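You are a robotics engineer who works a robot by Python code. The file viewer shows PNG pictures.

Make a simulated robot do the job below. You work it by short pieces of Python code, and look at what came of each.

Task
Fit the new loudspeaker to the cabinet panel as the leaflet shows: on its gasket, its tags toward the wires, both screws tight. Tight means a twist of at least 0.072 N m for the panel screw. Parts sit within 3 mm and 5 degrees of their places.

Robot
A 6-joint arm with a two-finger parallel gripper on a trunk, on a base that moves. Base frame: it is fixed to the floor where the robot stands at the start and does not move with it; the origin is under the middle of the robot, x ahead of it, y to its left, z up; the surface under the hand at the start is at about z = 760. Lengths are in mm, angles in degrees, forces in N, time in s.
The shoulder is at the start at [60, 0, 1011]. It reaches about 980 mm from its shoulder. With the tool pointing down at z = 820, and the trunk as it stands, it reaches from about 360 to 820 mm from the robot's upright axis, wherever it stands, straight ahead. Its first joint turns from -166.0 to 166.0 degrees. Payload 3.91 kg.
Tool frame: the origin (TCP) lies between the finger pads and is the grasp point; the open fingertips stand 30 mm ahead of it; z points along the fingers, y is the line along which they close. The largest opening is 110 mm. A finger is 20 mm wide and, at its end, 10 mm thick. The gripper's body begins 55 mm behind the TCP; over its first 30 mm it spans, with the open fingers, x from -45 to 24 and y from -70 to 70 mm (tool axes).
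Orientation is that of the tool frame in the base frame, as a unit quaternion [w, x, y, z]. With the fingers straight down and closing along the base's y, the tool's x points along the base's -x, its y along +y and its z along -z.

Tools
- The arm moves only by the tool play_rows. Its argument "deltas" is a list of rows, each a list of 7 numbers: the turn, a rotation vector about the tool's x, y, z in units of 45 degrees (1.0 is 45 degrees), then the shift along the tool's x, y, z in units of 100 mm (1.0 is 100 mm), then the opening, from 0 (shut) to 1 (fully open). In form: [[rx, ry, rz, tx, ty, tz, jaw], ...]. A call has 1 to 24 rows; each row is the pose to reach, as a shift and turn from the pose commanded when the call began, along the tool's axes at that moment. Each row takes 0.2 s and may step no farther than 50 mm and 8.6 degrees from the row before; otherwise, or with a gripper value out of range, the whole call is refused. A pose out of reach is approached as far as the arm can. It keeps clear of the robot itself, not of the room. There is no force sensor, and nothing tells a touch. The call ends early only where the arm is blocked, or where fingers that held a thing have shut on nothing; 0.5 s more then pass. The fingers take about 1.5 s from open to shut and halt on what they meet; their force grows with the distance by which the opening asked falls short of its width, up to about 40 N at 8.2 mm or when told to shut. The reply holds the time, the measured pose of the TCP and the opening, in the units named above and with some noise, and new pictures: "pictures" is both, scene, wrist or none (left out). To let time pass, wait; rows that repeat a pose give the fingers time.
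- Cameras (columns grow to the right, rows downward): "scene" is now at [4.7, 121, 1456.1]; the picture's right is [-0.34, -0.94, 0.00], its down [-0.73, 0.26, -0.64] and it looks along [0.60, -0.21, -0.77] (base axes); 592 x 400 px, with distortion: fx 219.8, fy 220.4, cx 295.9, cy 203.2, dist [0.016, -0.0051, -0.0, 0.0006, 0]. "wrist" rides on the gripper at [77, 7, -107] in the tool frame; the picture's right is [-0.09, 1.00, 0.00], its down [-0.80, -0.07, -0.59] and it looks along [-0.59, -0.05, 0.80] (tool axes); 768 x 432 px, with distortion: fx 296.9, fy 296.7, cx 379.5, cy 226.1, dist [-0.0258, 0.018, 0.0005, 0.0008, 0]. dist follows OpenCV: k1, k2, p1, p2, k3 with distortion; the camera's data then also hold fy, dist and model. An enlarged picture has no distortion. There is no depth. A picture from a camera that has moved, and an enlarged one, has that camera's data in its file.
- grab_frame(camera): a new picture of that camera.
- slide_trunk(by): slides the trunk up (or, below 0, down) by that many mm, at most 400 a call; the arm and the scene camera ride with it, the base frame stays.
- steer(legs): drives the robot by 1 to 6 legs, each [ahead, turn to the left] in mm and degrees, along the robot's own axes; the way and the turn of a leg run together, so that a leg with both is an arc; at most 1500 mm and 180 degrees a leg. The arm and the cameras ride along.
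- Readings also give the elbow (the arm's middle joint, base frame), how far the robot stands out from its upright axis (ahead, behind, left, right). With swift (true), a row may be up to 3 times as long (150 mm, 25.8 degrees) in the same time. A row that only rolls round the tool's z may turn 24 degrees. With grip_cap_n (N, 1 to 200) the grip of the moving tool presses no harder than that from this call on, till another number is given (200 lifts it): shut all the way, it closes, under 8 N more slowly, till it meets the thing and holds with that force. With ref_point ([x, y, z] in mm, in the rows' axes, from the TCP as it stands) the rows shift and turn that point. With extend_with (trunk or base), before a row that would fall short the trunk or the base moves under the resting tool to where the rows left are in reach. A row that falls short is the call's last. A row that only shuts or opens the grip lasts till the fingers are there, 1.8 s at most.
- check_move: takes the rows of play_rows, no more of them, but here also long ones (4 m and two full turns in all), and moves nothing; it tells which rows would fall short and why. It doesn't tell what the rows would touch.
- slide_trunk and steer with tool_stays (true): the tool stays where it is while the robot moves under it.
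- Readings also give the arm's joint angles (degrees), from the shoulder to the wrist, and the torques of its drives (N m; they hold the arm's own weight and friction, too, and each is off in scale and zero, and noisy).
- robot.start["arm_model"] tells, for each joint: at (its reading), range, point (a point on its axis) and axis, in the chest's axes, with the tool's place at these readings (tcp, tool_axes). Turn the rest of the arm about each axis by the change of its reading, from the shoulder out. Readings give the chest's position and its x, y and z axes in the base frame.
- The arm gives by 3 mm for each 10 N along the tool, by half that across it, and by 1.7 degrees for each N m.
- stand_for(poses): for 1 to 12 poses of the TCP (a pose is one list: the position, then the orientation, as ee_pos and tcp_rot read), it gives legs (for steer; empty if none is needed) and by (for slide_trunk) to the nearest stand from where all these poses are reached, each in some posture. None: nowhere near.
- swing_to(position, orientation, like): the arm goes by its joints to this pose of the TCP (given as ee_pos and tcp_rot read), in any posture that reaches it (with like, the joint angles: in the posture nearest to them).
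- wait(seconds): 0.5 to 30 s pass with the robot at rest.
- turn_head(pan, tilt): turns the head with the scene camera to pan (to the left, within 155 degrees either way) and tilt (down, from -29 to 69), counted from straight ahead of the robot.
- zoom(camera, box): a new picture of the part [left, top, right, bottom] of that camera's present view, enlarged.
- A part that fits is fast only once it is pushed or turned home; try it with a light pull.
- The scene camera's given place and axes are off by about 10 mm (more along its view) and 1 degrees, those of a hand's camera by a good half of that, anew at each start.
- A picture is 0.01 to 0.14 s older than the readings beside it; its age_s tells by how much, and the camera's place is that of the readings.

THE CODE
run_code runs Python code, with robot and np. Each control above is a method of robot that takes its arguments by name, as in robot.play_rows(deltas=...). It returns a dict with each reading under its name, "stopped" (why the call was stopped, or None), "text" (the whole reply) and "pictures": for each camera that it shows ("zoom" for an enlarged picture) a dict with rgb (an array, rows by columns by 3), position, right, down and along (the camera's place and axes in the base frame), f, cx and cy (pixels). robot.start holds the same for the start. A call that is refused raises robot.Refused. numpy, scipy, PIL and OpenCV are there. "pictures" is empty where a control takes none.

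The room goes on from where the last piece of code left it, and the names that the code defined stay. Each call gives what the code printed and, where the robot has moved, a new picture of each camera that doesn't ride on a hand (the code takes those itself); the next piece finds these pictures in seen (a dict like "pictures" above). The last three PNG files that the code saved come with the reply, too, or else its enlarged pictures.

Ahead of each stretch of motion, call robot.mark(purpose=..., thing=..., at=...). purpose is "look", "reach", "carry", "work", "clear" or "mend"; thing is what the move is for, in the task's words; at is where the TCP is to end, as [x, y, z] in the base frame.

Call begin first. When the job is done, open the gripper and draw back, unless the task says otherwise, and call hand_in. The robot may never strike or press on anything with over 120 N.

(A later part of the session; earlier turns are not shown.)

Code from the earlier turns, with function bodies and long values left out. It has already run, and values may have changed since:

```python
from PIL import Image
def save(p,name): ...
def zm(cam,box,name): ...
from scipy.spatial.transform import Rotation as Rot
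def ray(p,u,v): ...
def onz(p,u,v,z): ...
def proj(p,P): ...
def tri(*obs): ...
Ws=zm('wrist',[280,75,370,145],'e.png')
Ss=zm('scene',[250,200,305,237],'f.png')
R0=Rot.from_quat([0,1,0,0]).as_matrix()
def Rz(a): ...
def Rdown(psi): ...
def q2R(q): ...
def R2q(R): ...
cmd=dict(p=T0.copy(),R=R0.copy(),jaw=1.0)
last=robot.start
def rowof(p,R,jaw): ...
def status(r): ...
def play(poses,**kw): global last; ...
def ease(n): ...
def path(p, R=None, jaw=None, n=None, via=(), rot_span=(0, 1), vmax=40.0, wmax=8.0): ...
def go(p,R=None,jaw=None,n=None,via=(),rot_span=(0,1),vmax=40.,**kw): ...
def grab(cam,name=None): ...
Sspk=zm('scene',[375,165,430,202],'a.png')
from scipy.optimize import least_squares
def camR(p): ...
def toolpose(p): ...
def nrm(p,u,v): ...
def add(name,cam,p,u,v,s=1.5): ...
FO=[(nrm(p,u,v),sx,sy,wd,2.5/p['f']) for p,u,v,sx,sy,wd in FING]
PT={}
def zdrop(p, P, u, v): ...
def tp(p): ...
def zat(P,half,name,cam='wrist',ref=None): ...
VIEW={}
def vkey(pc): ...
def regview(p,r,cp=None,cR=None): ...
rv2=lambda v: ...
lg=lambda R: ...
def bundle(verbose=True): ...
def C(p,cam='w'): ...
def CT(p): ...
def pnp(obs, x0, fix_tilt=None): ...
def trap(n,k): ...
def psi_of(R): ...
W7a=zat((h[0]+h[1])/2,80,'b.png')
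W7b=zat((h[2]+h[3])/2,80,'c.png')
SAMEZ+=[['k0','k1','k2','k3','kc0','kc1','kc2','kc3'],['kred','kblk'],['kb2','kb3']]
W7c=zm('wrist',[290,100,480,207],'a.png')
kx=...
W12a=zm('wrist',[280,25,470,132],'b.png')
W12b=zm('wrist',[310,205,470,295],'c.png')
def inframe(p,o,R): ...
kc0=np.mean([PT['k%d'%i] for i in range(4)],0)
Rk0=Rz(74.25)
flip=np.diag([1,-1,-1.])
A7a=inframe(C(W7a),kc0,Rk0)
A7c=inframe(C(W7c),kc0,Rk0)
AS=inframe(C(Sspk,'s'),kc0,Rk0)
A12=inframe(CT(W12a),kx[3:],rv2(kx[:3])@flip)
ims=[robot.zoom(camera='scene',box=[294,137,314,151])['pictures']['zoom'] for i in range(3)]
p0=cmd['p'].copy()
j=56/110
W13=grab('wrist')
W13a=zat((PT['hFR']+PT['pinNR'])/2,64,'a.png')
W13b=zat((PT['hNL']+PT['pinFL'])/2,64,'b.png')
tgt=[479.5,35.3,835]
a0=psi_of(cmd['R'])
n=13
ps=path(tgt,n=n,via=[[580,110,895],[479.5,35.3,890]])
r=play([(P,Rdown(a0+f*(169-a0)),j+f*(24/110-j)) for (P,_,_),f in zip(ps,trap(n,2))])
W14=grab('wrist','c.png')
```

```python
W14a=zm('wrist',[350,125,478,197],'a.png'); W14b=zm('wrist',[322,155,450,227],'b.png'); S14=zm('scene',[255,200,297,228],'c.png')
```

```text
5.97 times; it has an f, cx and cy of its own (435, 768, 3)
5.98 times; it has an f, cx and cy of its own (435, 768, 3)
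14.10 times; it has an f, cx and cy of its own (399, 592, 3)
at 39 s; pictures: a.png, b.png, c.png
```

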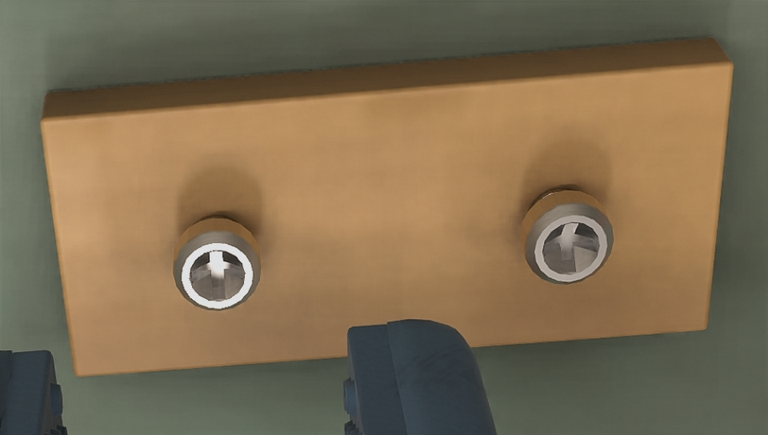

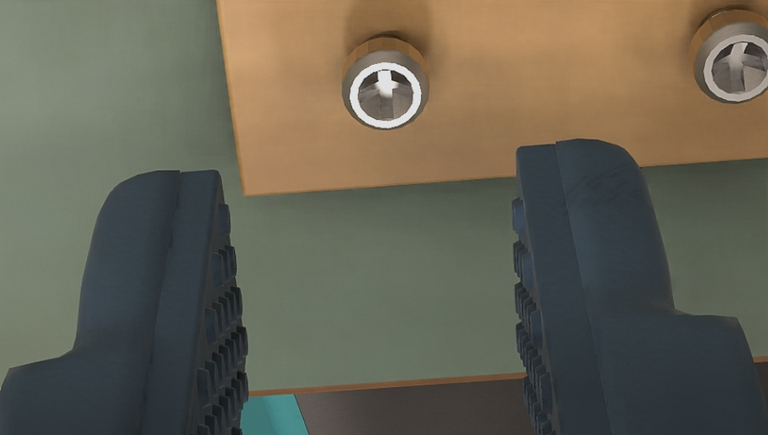

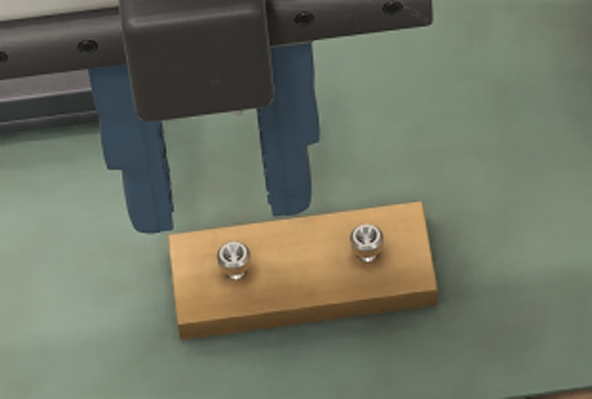

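```python
add('scrL','w',W14a,217.5,276); add('scrR','w',W14a,571.5,248.5)
for n,a,b,c in [('bFL',(41,123),(525,301),(183,179)),('bFR',(733,64),(240,270),(376,153)),('bNR',(707,329),(235,143),(387,220)),('bNL',(77,376),(532,175),(190,247))]:
    add(n,'w',W14a,*a,2); add(n,'w',Ws,*b); add(n,'s',Ss,*c,2)
SAMEZ+=[['bFL','bFR','bNR','bNL']]
add('pinFL','w',W13b,238,257); add('pinNR','w',W13a,620,211); add('cFR','w',W13a,96,137); add('cNR','w',W13a,700,73)
add('pinFL','w',W12b,247,256); add('pinNR','w',W12a,566,189); add('cFR','w',W12a,133,124); add('cNR','w',W12a,631,73)
FO+=[(nrm(W14b,220,170),1,-1,24.2,2.5/W14b['f']),(nrm(W14b,516,148),1,1,24.2,2.5/W14b['f'])]
bundle(['scr','b','h','pin'])
print('head dia',np.linalg.norm(onz(C(W14a),174,270,776)-onz(C(W14a),261,266,776)))
d=Rdown(169)[:,0]
for v in (231,216): print('head side',zdrop(C(W14a),PT['scrL']+4.5*d,217,v))
def onx(p,u,v,x):
    o,d=ray(p,u,v); return o+d*(x-o[0])/d[0]
for uv in [(516,148),(557,143),(600,140),(630,153),(650,200),(676,310),(738,318),(752,365)]: print(uv,onx(CT(W14b),*uv,10))
```

```text
w [ 0.2  -0.1  -0.11 -2.51 -3.18 -3.12] [0.1  0.1  0.07 0.32 0.41 0.67] 
s [-0.27  1.02  0.5  -1.52  7.68 -3.06] [0.26 0.12 0.07 2.08 4.09 0.89] 
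finger [ 9.56 30.    0.8 ] rms 0.4529785203801754
view [ 444.56  105.31 1113.55] d [-0.02  0.02  0.    0.26 -0.69  1.05] ee [ 444.9  104.9 1114.1] cmd None
view [542.46 315.97 868.59] d [ 0.05  0.04 -0.    0.66  0.02  0.86] ee [542.9 315.2 868.8] cmd [543. 316. 870.]
view [539.83 311.55 801.46] d [-0.07  0.02  0.07 -0.62 -0.88  0.27] ee [539.7 312.6 802. ] cmd [539.7 310.7 802. ]
view [624.02 141.27 839.77] d [0.02 0.02 0.04 1.31 0.94 0.2 ] ee [624.6 141.3 839.8] cmd [623.3 141.6 840. ]
view [622.51 142.29 813.94] d [-0.03 -0.01 -0.04 -0.07 -0.23  0.16] ee [622.1 143.1 814.1] cmd [622.62 142.04 813.9 ]
view [621.3  141.78 866.45] d [ 0.06 -0.02 -0.03  0.9   0.44  0.82] ee [622.1 141.9 867. ] cmd [622.62 142.04 867.6 ]
view [ 455.56 -549.36  871.26] d [ 0.02 -0.03 -0.01 -0.03 -0.09  0.39] ee [ 455.3 -549.8  871.4] cmd [ 456. -549.  872.]
view [ 454.98 -554.76  812.07] d [-0.02  0.02 -0.02  0.7  -0.56  0.03] ee [ 455.1 -555.3  811.9] cmd [ 456.2 -554.8  812.5]
view [ 469.08 -506.21  811.86] d [ 0.02  0.   -0.02  0.39 -0.39  0.11] ee [ 469.1 -506.5  811.9] cmd [ 469.85 -506.39  812.  ]
view [622.1  141.04 858.87] d [ 0.01 -0.03 -0.03  1.09  0.63  0.15] ee [622.5 141.3 858.1] cmd [622.93 140.66 860.  ]
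view [623.45 140.94 839.75] d [ 0.05 -0.04  0.06  0.    0.56  0.21] ee [623.7 140.8 840.4] cmd None
view [622.83 140.03 877.93] d [-0.02 -0.    0.    1.42 -0.99  0.26] ee [623.6 140.6 877.5] cmd [623.73 140.36 878.6 ]
view [479.2   36.35 834.32] d [ 0.04  0.   -0.    0.5  -0.    0.98] ee [479.3  35.8 834.6] cmd [479.5  35.3 835. ]
bFL [497.84  48.32 766.93] [0.36 0.37 0.9 ] [0.3, 0.5, 0.1]
bFR [484.53 -20.07 766.92] [0.37 0.45 0.9 ] [0.3, 0.5, 0.2]
bNL [468.91  53.98 766.9 ] [0.35 0.38 0.9 ] [0.6, 1.0, 0.2]
bNR [455.61 -14.36 766.92] [0.38 0.44 0.9 ] [0.3, 0.2, 0.3]
blk [642.37 211.82 771.98] [0.94 0.4  1.43] [0.3, 0.2, 0.1, 0.1]
boltL [647.65 265.58 767.67] [0.44 0.44 0.94] [1.1, 0.2, 0.3, 0.4, 0.0]
boltR [598.28  16.35 767.67] [0.78 0.67 0.95] [0.1, 0.0]
hFR [632.85  81.24 782.97] [0.28 0.35 0.86] [0.2, 0.1, 0.5, 0.4]
hNL [613.44 201.01 782.96] [0.28 0.41 0.86] [0.6, 0.5, 0.2]
pinFL [654.65 193.01 793.96] [0.25 0.35 0.79] [0.8, 0.7, 0.7, 0.4, 0.2, 0.5, 0.4, 0.1]
pinNR [591.56  89.12 793.93] [0.24 0.3  0.8 ] [1.3, 1.1, 0.3, 0.1, 0.3, 0.6]
scrL [480.21  34.66 775.  ] [0.34 0.37 0.91] [0.4, 0.4, 0.1]
scrR [473.25  -0.74 775.  ] [0.36 0.41 0.91] [0.6, 0.3, 0.0]
head dia 8.857863137527351
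head side [484.55  33.49 773.96]
head side [484.54  33.43 770.28]
(516, 148) [10.   12.81 29.08]
(557, 143) [10.   16.34 29.42]
(600, 140) [10.   20.   29.36]
(630, 153) [10.   22.2  26.62]
(650, 200) [10.   22.78 18.44]
(676, 310) [10.   22.47  2.06]
(738, 318) [10.   26.67  0.42]
(752, 365) [10.   26.59 -5.58]
at 39 s; pictures: none, as the robot has not moved
```

```python
tgt=[480.3,34.0,801.8]
robot.mark(purpose='reach',thing='panel screw',at=tgt)
r=go(tgt,jaw=17/110,n=5,via=[[480.3,34.0,825]])
W15=grab('wrist'); tp(W15); regview(W15,r,cmd['p'].copy(),cmd['R'].copy())
BOX=[322,155,450,227]
W15b=zm('wrist',BOX,'a.png'); W15a=zm('wrist',[345,145,495,230],'b.png'); S15=zm('scene',[255,200,297,228],'c.png')
```

```text
t 40.1 pos [480.0, 33.5, 801.7] ypr [168.98   0.     0.  ] grip 16.6 stopped None
  cmd [480.3  34.  801.8] [169.   0.   0.] J [-4.7, 31.5, 0.0, 125.4, -0.2, 23.1, -164.2] tq [-0.41, -18.35, 0.55, -3.4, -0.05, -0.13, -0.08] chest [0.7, 0.4, 1010.9]
tool [480.1   33.13 800.9 ] [169.04   0.06   0.14] tip [480.12  33.06 770.9 ]
5.98 times; it has an f, cx and cy of its own (435, 768, 3)
5.09 times; it has an f, cx and cy of its own (435, 768, 3)
14.10 times; it has an f, cx and cy of its own (399, 592, 3)
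at 40 s; pictures: scene, a.png, b.png, c.png
```

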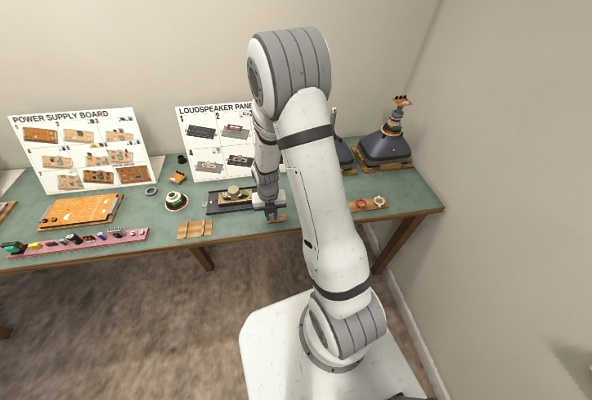

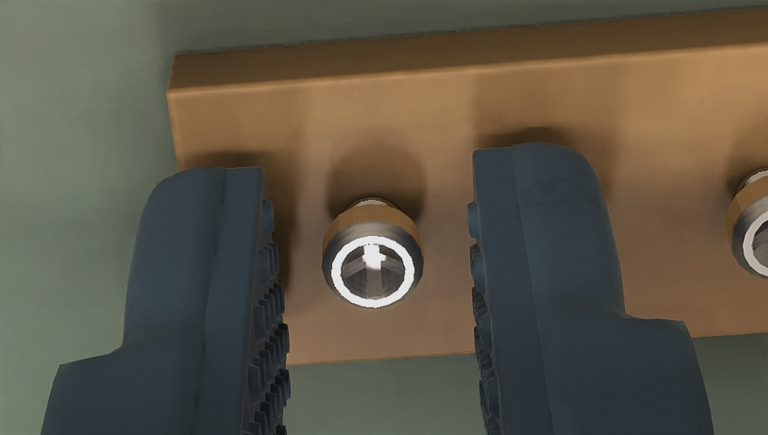

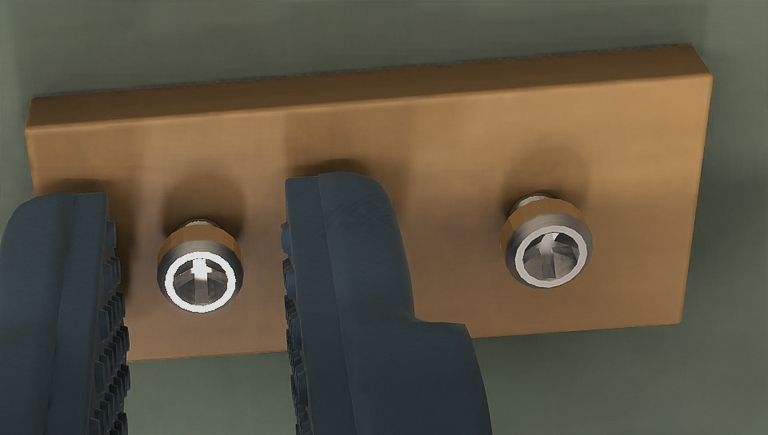

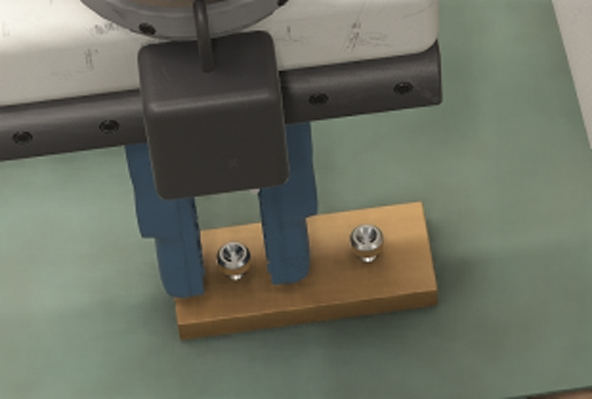

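```python
add('scrL','w',W15b,373,272); add('scrR','w',W15a,551,256.5)
for n,a in [('bFL',(25,130)),('bFR',(712,74)),('bNR',(681,322))]: add(n,'w',W15a,*a,2)
FO+=[(nrm(W15b,263,166),1,-1,16.6,2.5/W15b['f']),(nrm(W15b,472,150),1,1,16.6,2.5/W15b['f'])]
import io,contextlib
def qb(v):
    s=io.StringIO()
    with contextlib.redirect_stdout(s): bundle(v)
    L=s.getvalue().split('\n'); vs=[l for l in L if l.startswith('view')]
    print('\n'.join([l for l in L if not l.startswith('view')]+vs[-2:]))
qb(['scr'])
pt,Rt=VIEW[vkey(W15['position'])]['fit']; print('head top in tool',Rt.T@(PT['scrL']-pt))
print('ring dia',np.linalg.norm(onz(C(W15b),331,273,775)-onz(C(W15b),415,271,775)),'head',np.linalg.norm(onz(C(W15b),322,266,774)-onz(C(W15b),423,264,774)))
```

```text
w [ 0.22 -0.1  -0.12 -2.54 -3.12 -3.2 ] [0.1  0.1  0.07 0.31 0.41 0.6 ] 
s [-0.25  0.97  0.5  -0.49  7.91 -3.2 ] [0.26 0.11 0.07 1.97 4.06 0.89] 
finger [ 9.58 30.    0.81] rms 0.4547600226522833
scrL [480.27  34.33 774.76] [0.3  0.3  0.78] [0.4, 0.6, 0.3, 0.4]
scrR [473.35  -1.05 774.76] [0.32 0.33 0.78] [0.6, 0.4, 0.1, 0.1]

view [479.33  36.05 834.17] d [ 0.04 -0.    0.    0.62 -0.3   0.83] ee [479.3  35.8 834.6] cmd [479.5  35.3 835. ]
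view [480.06  34.1  801.53] d [ 0.05  0.01 -0.03 -0.04  0.96  0.63] ee [480.   33.5 801.7] cmd [480.3  34.  801.8]
head top in tool [ 0.14 -0.31 26.77]
ring dia 7.396392329386257 head 8.934574963787341
at 40 s; pictures: none, as the robot has not moved
```

```python
r=play([(cmd['p'],cmd['R'],0.0)],grip_cap_n=25)
W16b=zm('wrist',BOX,'a.png')
if r['grip_width']>5:
    tgt=[PT['hFR'][0],PT['hFR'][1],836]
    robot.mark(purpose='carry',thing='panel screw',at=[tgt[0],tgt[1],824])
    p0=cmd['p'].copy()
    r=go(tgt,Rdown(176),n=14,via=[p0+[0,0,40],p0+[0,0,60],p0+[0,0,70],[tgt[0],tgt[1],870]],rot_span=(0.15,1))
    W17=grab('wrist'); tp(W17); regview(W17,r,cmd['p'].copy(),cmd['R'].copy())
    W17b=zm('wrist',BOX,'b.png'); W17a=zm('wrist',[130,120,440,294],'c.png')
```

```text
t 41.0 pos [480.3, 33.6, 801.9] ypr [168.98   0.     0.  ] grip 7.9 stopped None
  cmd [480.3  34.  801.8] [169.   0.   0.] J [-4.7, 31.5, 0.0, 125.3, -0.2, 23.2, -164.2] tq [-0.22, -18.89, 0.71, -3.68, -0.01, 0.02, -0.1] chest [0.8, 0.4, 1010.9]
5.98 times; it has an f, cx and cy of its own (435, 768, 3)
t 44.3 pos [632.0, 82.2, 835.9] ypr [175.87   0.11  -0.  ] grip 7.9 stopped None
  cmd [632.86  81.16 836.  ] [176.   0.   0.] J [-8.2, 42.1, 0.0, 94.4, 0.0, 43.5, -167.6] tq [0.13, -23.45, 0.68, -5.53, -0.07, -0.14, -0.08] chest [0.9, 0.5, 1010.9]
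tool [631.9   83.27 835.62] [175.68   0.13  -0.  ] tip [631.97  83.27 805.62]
5.98 times; it has an f, cx and cy of its own (435, 768, 3)
2.45 times; it has an f, cx and cy of its own (435, 768, 3)
at 44 s; pictures: scene, a.png, b.png, c.png
```

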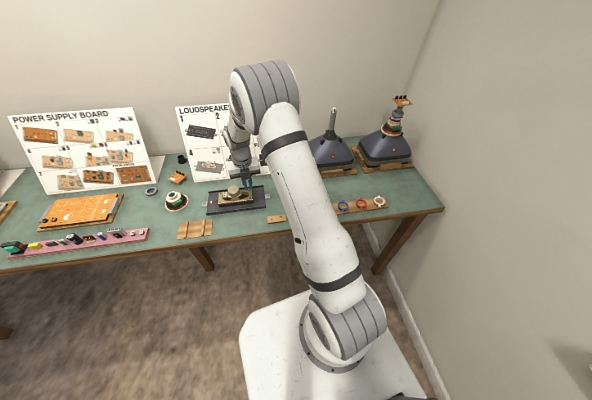

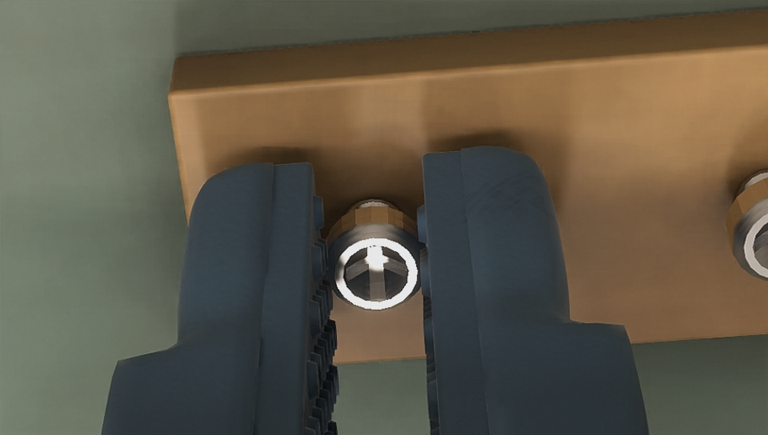

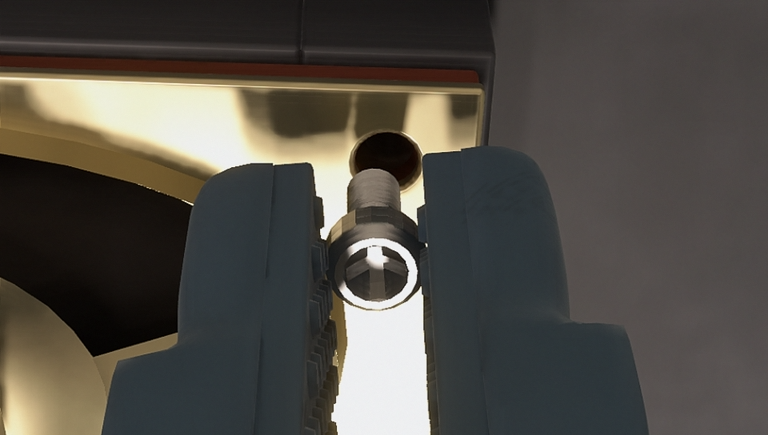

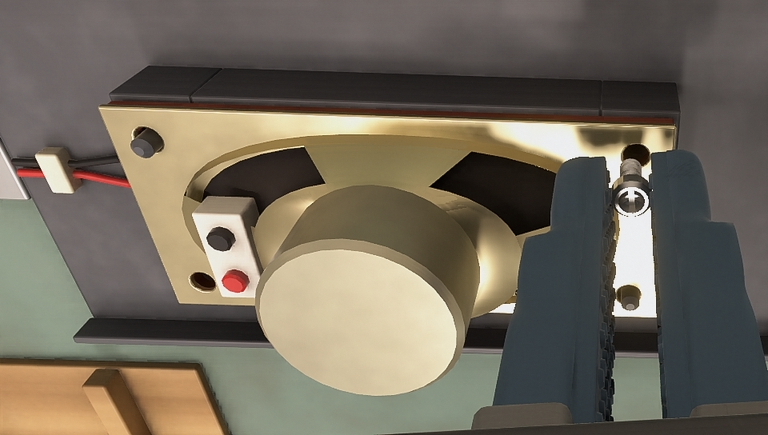

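```python
W17c=zat(PT['pinNR'],64,'a.png'); W17d=zat(PT['pinFL'],64,'b.png')
add('pinFL','w',W17a,141,148); add('pinNR','w',W17a,630,302); add('cFR','w',W17b,495,52,2.5); add('cFL','w',W17a,109,94)
add('sFR','w',W17b,385,160,2); add('sFR','w',W13a,195,249); add('sFR','w',W12a,213.5,218.5)
add('sNL','w',W17a,202,282); add('sNL','w',W13b,546,217); add('sNL','w',W12b,529,219)
add('blockNL','w',W17a,222,297); add('blockNL','w',W13b,483,200)
qb(['sF','sN','h','pin','block'])
pt,Rt=VIEW[vkey(W17['position'])]['fit']
top=onz(CT(W17b),376,274,26.7); print('head top',top)
print('tip',zdrop(CT(W17b),top+[2.2,0,0],373,168))
print('hole in tool',Rt.T@(PT['hFR']-pt),Rt.T@(PT['sFR']-pt))
print('offset',PT['hFR']-(pt+Rt@np.r_[top[:2],42]))
Image.fromarray(W17b['rgb']).crop((290,110,470,320)).resize((720,840),Image.BICUBIC).save('c.png')
```

```text
w [ 0.23 -0.09 -0.11 -2.57 -3.09 -3.18] [0.1  0.09 0.06 0.29 0.4  0.57] 
s [-0.25  0.97  0.5  -0.42  7.88 -3.21] [0.26 0.11 0.07 1.96 4.05 0.88] 
finger [ 9.58 30.    0.8 ] rms 0.46403856504790447
blockNL [619.78 184.29 806.64] [0.27 0.56 0.95] [0.6, 0.3]
hFR [632.84  81.1  783.17] [0.25 0.28 0.71] [0.1, 0.2, 0.5, 0.5]
hNL [613.44 200.82 783.16] [0.26 0.34 0.7 ] [0.5, 0.4, 0.4]
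pinFL [654.68 192.97 793.83] [0.23 0.28 0.69] [0.7, 0.7, 0.6, 0.6, 0.2, 0.6, 0.2, 0.2, 1.1]
pinNR [591.58  89.05 793.77] [0.22 0.24 0.7 ] [1.3, 1.0, 0.3, 0.2, 0.2, 0.6, 1.4]
sFR [632.68  81.22 789.33] [0.24 0.25 0.79] [0.8, 0.5, 0.5]
sNL [614.01 200.94 789.81] [0.26 0.65 1.01] [0.6, 0.5, 0.3]

view [480.06  34.09 801.53] d [ 0.05  0.01 -0.03 -0.04  0.95  0.63] ee [480.   33.5 801.7] cmd [480.3  34.  801.8]
view [632.07  82.53 836.  ] d [ 0.01  0.    0.07  0.18 -0.74  0.38] ee [632.   82.2 835.9] cmd [632.86  81.16 836.  ]
head top [-0.07 -0.02 26.7 ]
tip [ 2.13  0.03 42.31]
hole in tool [ 0.76  1.38 52.84] [ 0.6   1.27 46.67]
offset [  0.75  -1.45 -10.83]
at 44 s; pictures: a.png, b.png, c.png
```

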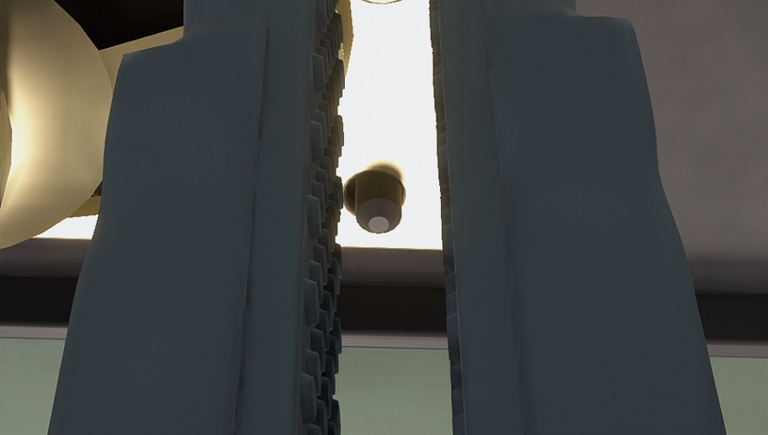

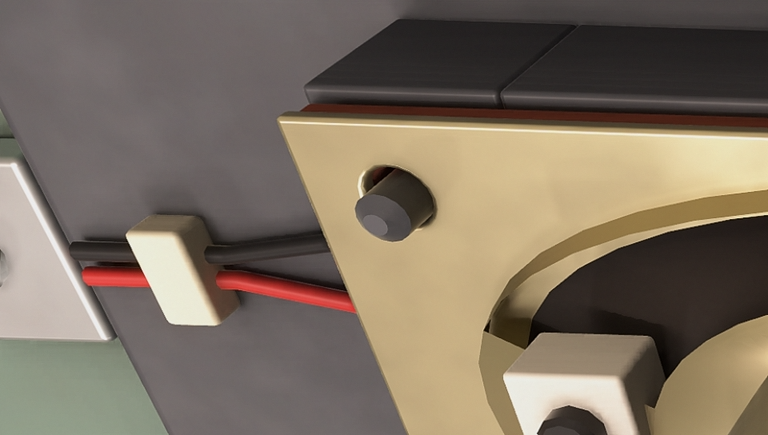

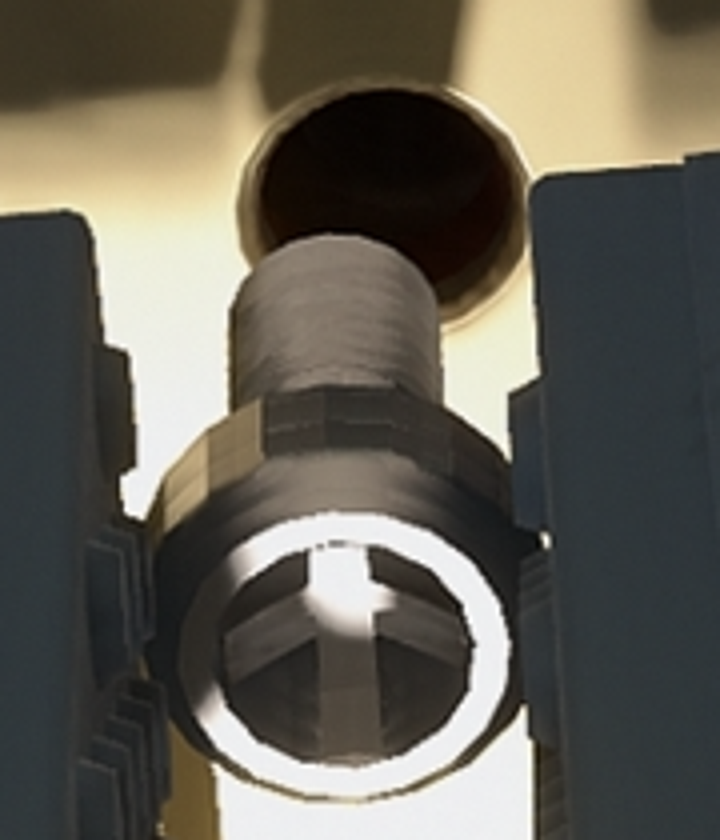

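```python
tgt=[633.25,80.55,824.5]
robot.mark(purpose='carry',thing='panel screw',at=tgt)
r=go(tgt,n=5,via=[[tgt[0],tgt[1],835]])
def look(n1='a.png',n2='b.png'):
    Wf=grab('wrist'); tp(Wf)
    return Wf,zm('wrist',BOX,n1)
W18,W18b=look(); regview(W18,r,None,None)
W18d=zat(PT['pinFL'],64,'b.png'); W18c=zat(PT['pinNR'],64,'c.png')
```

```text
t 45.5 pos [632.7, 80.8, 823.0] ypr [175.87   0.11  -0.  ] grip 7.9 stopped None
  cmd [633.25  80.55 824.5 ] [176.   0.   0.] J [-8.1, 43.2, 0.0, 94.4, 0.0, 42.4, -167.7] tq [0.07, -21.62, 0.43, -5.01, 0.06, -0.25, -0.12] chest [0.6, 0.4, 1011.0]
tool [632.73  83.14 823.94] [175.85  -0.04   0.06] tip [632.71  83.11 793.94]
5.98 times; it has an f, cx and cy of its own (435, 768, 3)
at 46 s; pictures: scene, a.png, b.png, c.png
```

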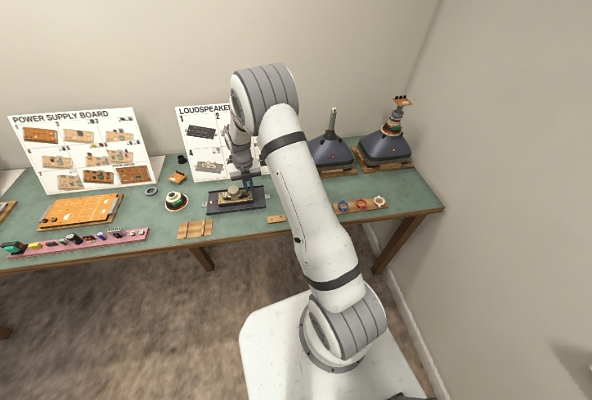

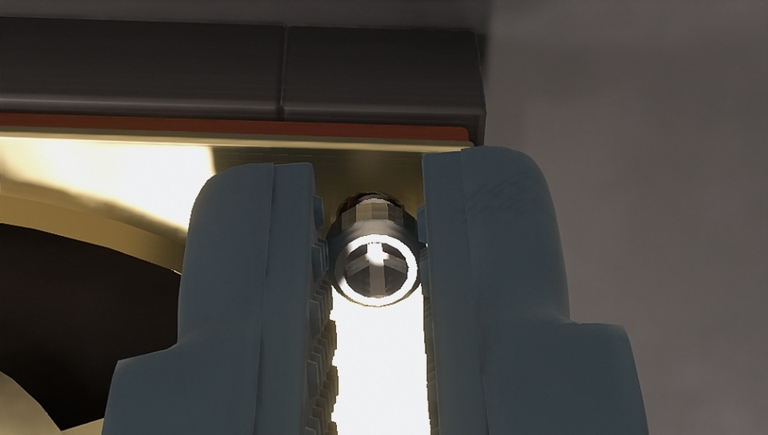

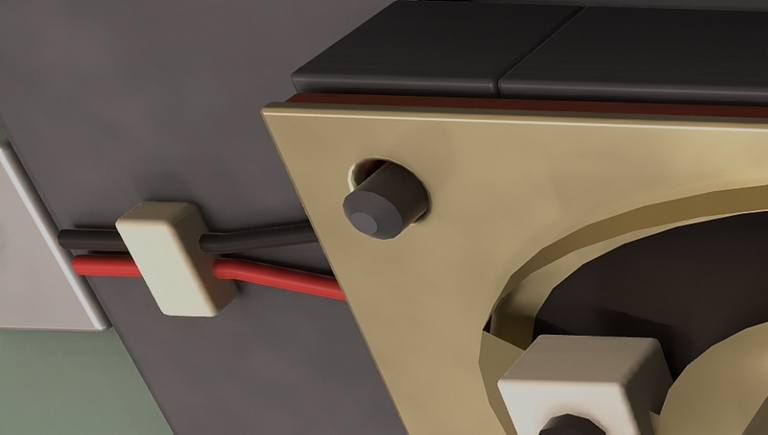

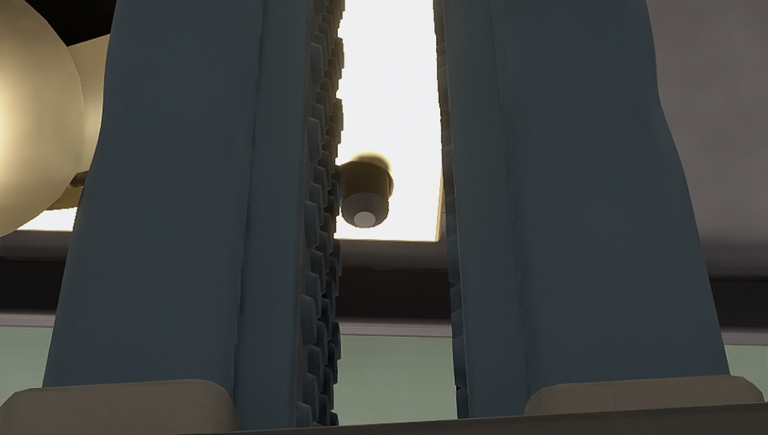

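```python
def locate(obs,r=None):
    p=obs[0][0]; P0,Rt0=toolpose(p)
    r=r or last; P0=(P0+np.array(r['ee_pos']))/2
    def res(x):
        Rt=rv2(x[:3])@Rt0; pt=P0+x[3:]; out=[]
        for q,n,u,v in obs: out+=list((proj(CT(q),Rt.T@(PT[n]-pt))-[u,v])/1.5)
        return np.array(out+list(x[:3]/0.08)+list(x[3:]/0.6))
    s=least_squares(res,np.zeros(6)); Rt=rv2(s.x[:3])@Rt0; pt=P0+s.x[3:]
    print('located',pt,'tip',pt+Rt@[0,0,30],'ypr',Rot.from_matrix(Rt@R0.T).as_euler('ZYX',degrees=True),'minus cmd',pt-cmd['p'],'res',s.fun[:-6])
    return pt,Rt
pt,Rt=locate([(W18d,'pinFL',363,223),(W18d,'cFL',291,76),(W18c,'pinNR',364,219),(W18b,'cFR',486,110)])
print('hole in tool',Rt.T@(PT['hFR']-pt))
# clearance model in the speaker frame (hole at origin, mirrored to the +x,+y hole)
rim=np.array([(53.9,0),(53.26,4.8),(52,7.8),(50.2,10.5),(45.6,14.7),(38.5,18.5),(31.3,21),(20,23.5),(0,25)])
from scipy.interpolate import interp1d
s_=np.linspace(0,len(rim)-1,120); rb=interp1d(np.arange(len(rim)),rim,axis=0)(s_)
def obstacles(tag):
    O=[]
    for f in np.linspace(0,1,5): O+=[(x*(1-0.025*f),y*(1-0.055*f),4*f) for x,y in rb]
    O+=[(x,8.6,4.2+(50.7-x)*0.533) for x in np.linspace(30,50.7,40)]
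    if tag: O+=[(41.7,12,z) for z in np.linspace(6,17,10)]+[(41.7,y,17) for y in np.linspace(0,12,10)]+[(x,12,17) for x in np.linspace(31,41.7,10)]
    return np.array(O)-[57,21,0]
def clearance(O,th,gap,ztip,e=0):
    # th: direction of the tool's x in the (mirrored) speaker frame
    q=O[:,:2]@Rz(th)[:2,:2]; x=np.abs(q[:,0]+e); y=np.abs(q[:,1]); z=O[:,2]-ztip; rr=2.5
    d=np.c_[x-(10-rr),y-(gap/2+10.3-rr),rr-z]
    return (np.linalg.norm(np.maximum(d,0),axis=1)+np.minimum(d.max(1),0)-rr).min()
ths=np.arange(0,180,10)
print('th  ',ths)
for tag in (0,1):
  for gap in (8,13):
    for zt in (4.5,3.5,2.5,1.5): print(tag,gap,zt,np.round([clearance(obstacles(tag),t,gap,zt) for t in ths],1).tolist())
```

```text
located [632.58  81.15 824.  ] tip [632.58  81.14 794.  ] ypr [175.83   0.     0.02] minus cmd [-0.67  0.6  -0.5 ] res [ 1.14 -1.81 -2.03  1.68  0.92 -1.67  0.37  1.77]
hole in tool [ 0.27  0.01 40.83]
th   [  0  10  20  30  40  50  60  70  80  90 100 110 120 130 140 150 160 170]
0 8 4.5 [-0.5, 0.4, 1.4, 2.5, 3.5, 4.2, 3.3, 1.8, 0.8, 0.5, 0.5, -0.5, -0.2, 0.4, 0.8, 0.6, 0.5, -0.2]
0 8 3.5 [-1.3, -0.5, 0.7, 2.0, 3.1, 3.8, 2.8, 1.2, -0.1, -0.5, -0.5, -1.1, -1.0, -0.4, 0.0, -0.4, -0.5, -0.5]
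0 8 2.5 [-1.9, -1.3, 0.3, 1.7, 2.9, 3.5, 2.5, 0.8, -0.8, -1.5, -1.5, -1.5, -1.9, -1.2, -0.6, -1.3, -1.5, -1.5]
0 8 1.5 [-2.4, -1.6, 0.2, 1.7, 2.8, 3.2, 2.2, 0.5, -1.1, -2.2, -2.5, -2.5, -2.4, -1.5, -0.8, -1.9, -2.5, -2.5]
0 13 4.5 [-0.6, 0.4, 1.4, 2.5, 3.5, 4.2, 3.3, 1.6, 0.6, 0.5, 0.0, -1.9, -1.5, -1.1, -0.8, -0.9, -1.4, -1.7]
0 13 3.5 [-1.5, -0.5, 0.7, 2.0, 3.1, 3.8, 2.8, 0.9, -0.4, -0.5, -0.5, -2.0, -2.3, -1.8, -1.6, -1.6, -1.9, -2.4]
0 13 2.5 [-2.3, -1.3, 0.3, 1.7, 2.9, 3.5, 2.5, 0.5, -1.3, -1.5, -1.5, -2.0, -2.8, -2.5, -2.3, -2.2, -2.4, -3.0]
0 13 1.5 [-3.0, -1.9, 0.2, 1.7, 2.8, 3.2, 2.2, 0.2, -1.8, -2.5, -2.5, -2.5, -3.3, -3.2, -2.9, -2.7, -2.8, -3.3]
1 8 4.5 [-0.5, 0.4, 1.4, 2.5, 3.5, 4.2, 3.3, 1.8, 0.8, 0.5, 0.5, -0.5, -0.2, 0.4, 0.8, 0.6, 0.5, -0.2]
1 8 3.5 [-1.3, -0.5, 0.7, 2.0, 3.1, 3.8, 2.8, 1.2, -0.1, -0.5, -0.5, -1.1, -1.0, -0.4, 0.0, -0.4, -0.5, -0.5]
1 8 2.5 [-1.9, -1.3, 0.3, 1.7, 2.9, 3.5, 2.5, 0.8, -0.8, -1.5, -1.5, -1.5, -1.9, -1.2, -0.6, -1.3, -1.5, -1.5]
1 8 1.5 [-2.4, -1.6, 0.2, 1.7, 2.8, 3.2, 2.2, 0.5, -1.1, -2.2, -2.5, -2.5, -2.4, -1.5, -0.8, -1.9, -2.5, -2.5]
1 13 4.5 [-0.6, 0.4, 1.4, 2.5, 3.5, 4.2, 3.3, 1.6, 0.6, -0.7, -0.2, -1.9, -1.5, -1.1, -0.8, -0.9, -1.4, -1.7]
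1 13 3.5 [-1.5, -0.5, 0.7, 2.0, 3.1, 3.8, 2.8, 0.9, -0.4, -0.7, -0.5, -2.0, -2.3, -1.8, -1.6, -1.6, -1.9, -2.4]
1 13 2.5 [-2.3, -1.3, 0.3, 1.7, 2.9, 3.5, 2.5, 0.5, -1.3, -1.5, -1.5, -2.0, -2.8, -2.5, -2.3, -2.2, -2.4, -3.0]
1 13 1.5 [-3.0, -1.9, 0.2, 1.7, 2.8, 3.2, 2.2, 0.2, -1.8, -2.5, -2.5, -2.5, -3.3, -3.2, -2.9, -2.7, -2.8, -3.3]
at 46 s; pictures: none, as the robot has not moved
```

```python
tgt=[633.3,80.75,822.8]
robot.mark(purpose='work',thing='panel screw',at=tgt)
r=go(tgt,n=2)
W19,W19b=look(); W19d=zat(PT['pinFL'],64,'b.png'); W19c=zat(PT['pinNR'],64,'c.png')
```

```text
t 46.1 pos [632.7, 80.8, 823.0] ypr [175.87   0.11  -0.  ] grip 7.9 stopped None
  cmd [633.3   80.75 822.8 ] [176.   0.   0.] J [-8.1, 43.2, 0.0, 94.4, -0.1, 42.4, -167.6] tq [-2.02, -20.24, 0.66, -5.15, 0.31, -0.46, -0.02] chest [0.4, 0.3, 1011.0]
tool [632.68  83.1  823.9 ] [175.84  -0.01   0.09] tip [632.67  83.06 793.9 ]
5.98 times; it has an f, cx and cy of its own (435, 768, 3)
at 46 s; pictures: scene, a.png, b.png, c.png
```

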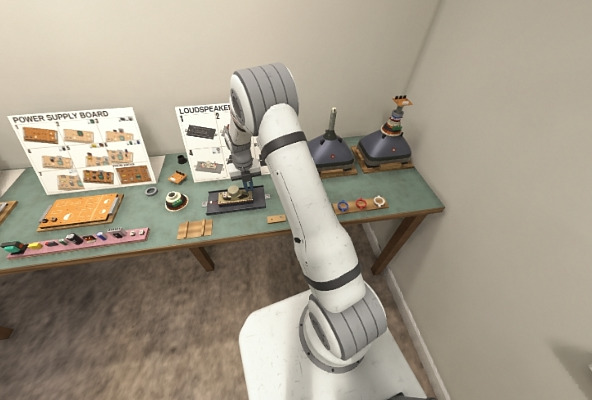

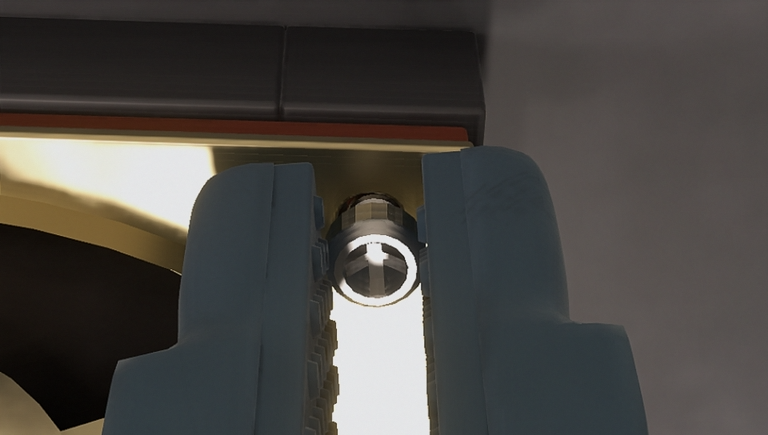

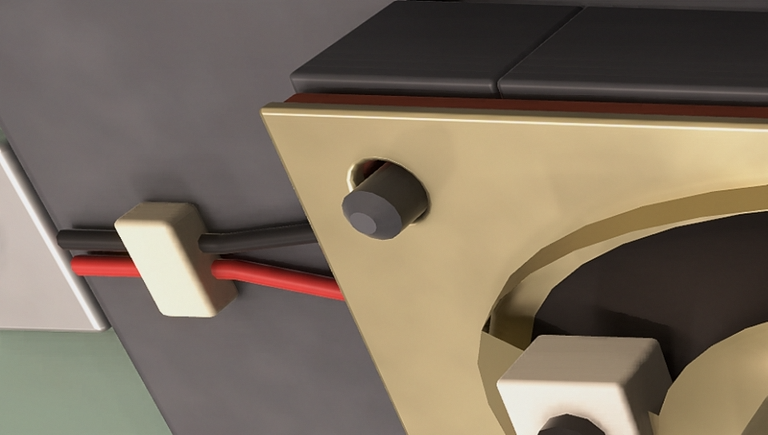

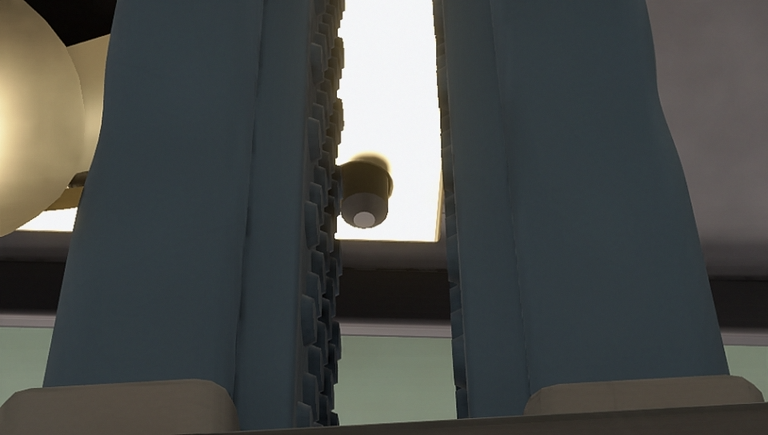

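```python
PSI=176.
def roll_rows(a0,a1,p=None,jaw=None,step=22.,k=1):
    p=cmd['p'].copy() if p is None else np.array(p,float); jaw=cmd['jaw'] if jaw is None else jaw
    n=int(np.ceil(abs(a1-a0)/step))+k
    return [(p,Rdown(a0+f*(a1-a0)),jaw) for f in trap(n,k)]
robot.mark(purpose='work',thing='panel screw',at=cmd['p'].tolist())
r=play(roll_rows(176,-85)); PSI=-85
W20,W20b=look(); save(W20,'b.png'); W20c=zat(PT['pinNR'],64,'c.png')
```

```text
t 49.1 pos [633.1, 80.9, 822.8] ypr [-84.89  -0.08  -0.08] grip 7.6 stopped None
  cmd [633.3   80.75 822.8 ] [-85.   0.   0.] J [-8.1, 43.3, 0.0, 94.2, -0.2, 42.7, 93.2] tq [-0.1, -21.14, 0.51, -4.37, 0.02, -0.39, -0.06] chest [0.4, 0.4, 1010.9]
tool [632.05  81.71 823.83] [-84.93  -0.08  -0.1 ] tip [632.    81.66 793.83]
5.98 times; it has an f, cx and cy of its own (435, 768, 3)
at 49 s; pictures: scene, a.png, b.png, c.png
```

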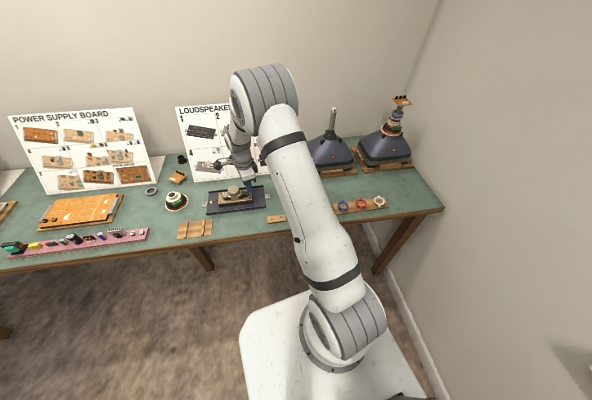

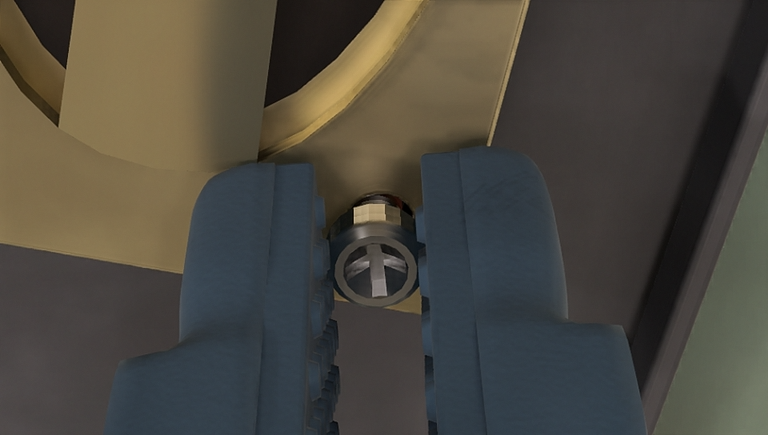

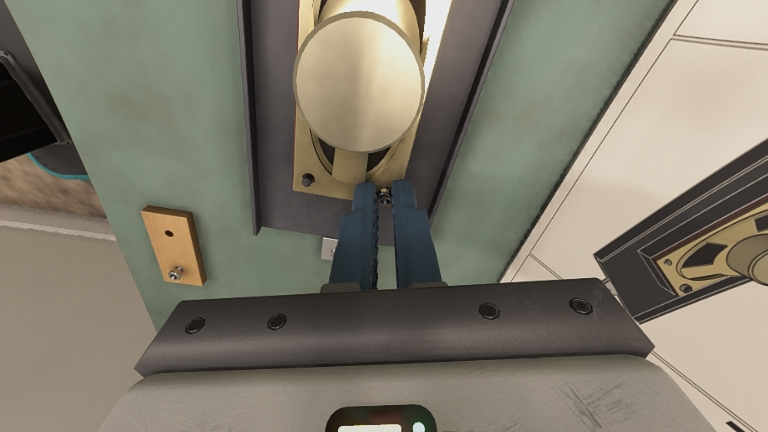

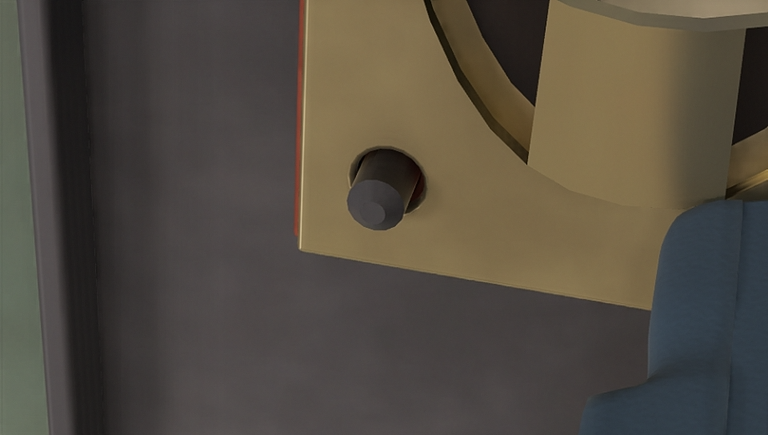

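```python
W20d=zm('wrist',[90,198,260,294],'a.png'); W20e=zm('wrist',[230,10,490,157],'b.png'); S20=zm('scene',[232,180,262,200],'c.png')
```

```text
4.45 times; it has an f, cx and cy of its own (435, 768, 3)
2.91 times; it has an f, cx and cy of its own (435, 768, 3)
15.81 times; it has an f, cx and cy of its own (399, 592, 3)
at 49 s; pictures: a.png, b.png, c.png
```

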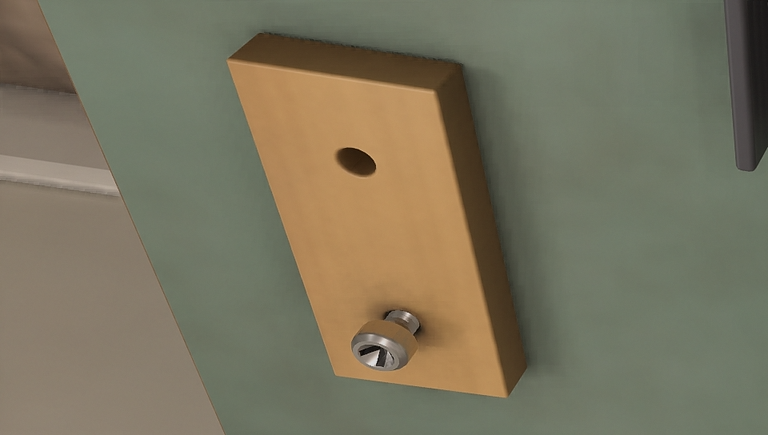

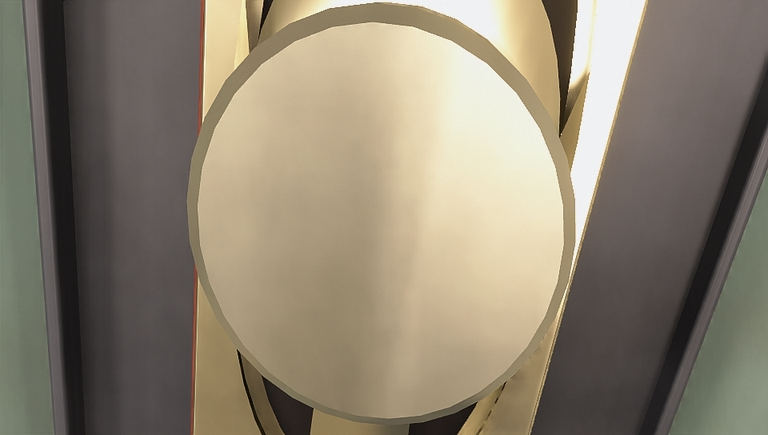

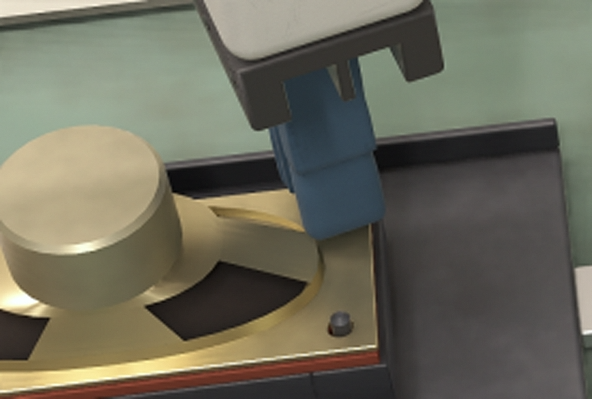

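```python
pt,Rt=locate([(W20c,'pinNR',374,214),(W20d,'bNL',227,59),(W20d,'bFL',435,91),(W20d,'bFR',506,398),(W20d,'bNR',335,377),(W20d,'scrR',375.5,356)])
def headtop(pic,u,v,pt,Rt,hole):
    o,d=ray(CT(pic),u,v); o=pt+Rt@o; d=Rt@d; t=((PT[hole][:2]-o[:2])@d[:2])/(d[:2]@d[:2]); P=o+d*t
    print('head top',P,'in tool',Rt.T@(P-pt)); return P
headtop(W20b,376,271,pt,Rt,'hFR')
pt,Rt=locate([(W18d,'pinFL',363,223),(W18d,'cFL',291,76),(W18c,'pinNR',364,219),(W18b,'cFR',486,110)])
headtop(W18b,376,270.5,pt,Rt,'hFR')
def side(*ps,box=(300,170,460,320),k=3):
    Image.fromarray(np.hstack([np.array(Image.fromarray(p['rgb']).crop(box).resize(((box[2]-box[0])*k,(box[3]-box[1])*k),Image.BICUBIC)) for p in ps])).save('s.png')
side(W19b,W20b)
```

```text
located [632.8   81.3  823.49] tip [632.73  81.24 793.49] ypr [-84.83  -0.1   -0.13] minus cmd [-0.5   0.55  0.69] res [-0.19 -0.72 -0.22  0.26 -0.24  0.44  0.68  0.51  0.16 -0.37  0.26  0.57]
head top [632.73  81.1  796.15] in tool [-0.15 -0.02 27.33]
located [632.58  81.15 824.  ] tip [632.58  81.14 794.  ] ypr [175.84  -0.     0.02] minus cmd [-0.72  0.4   1.2 ] res [ 1.15 -1.79 -2.03  1.69  0.93 -1.64  0.39  1.8 ]
head top [632.85  81.11 797.26] in tool [ 0.26  0.01 26.74]
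at 49 s; pictures: s.png
```

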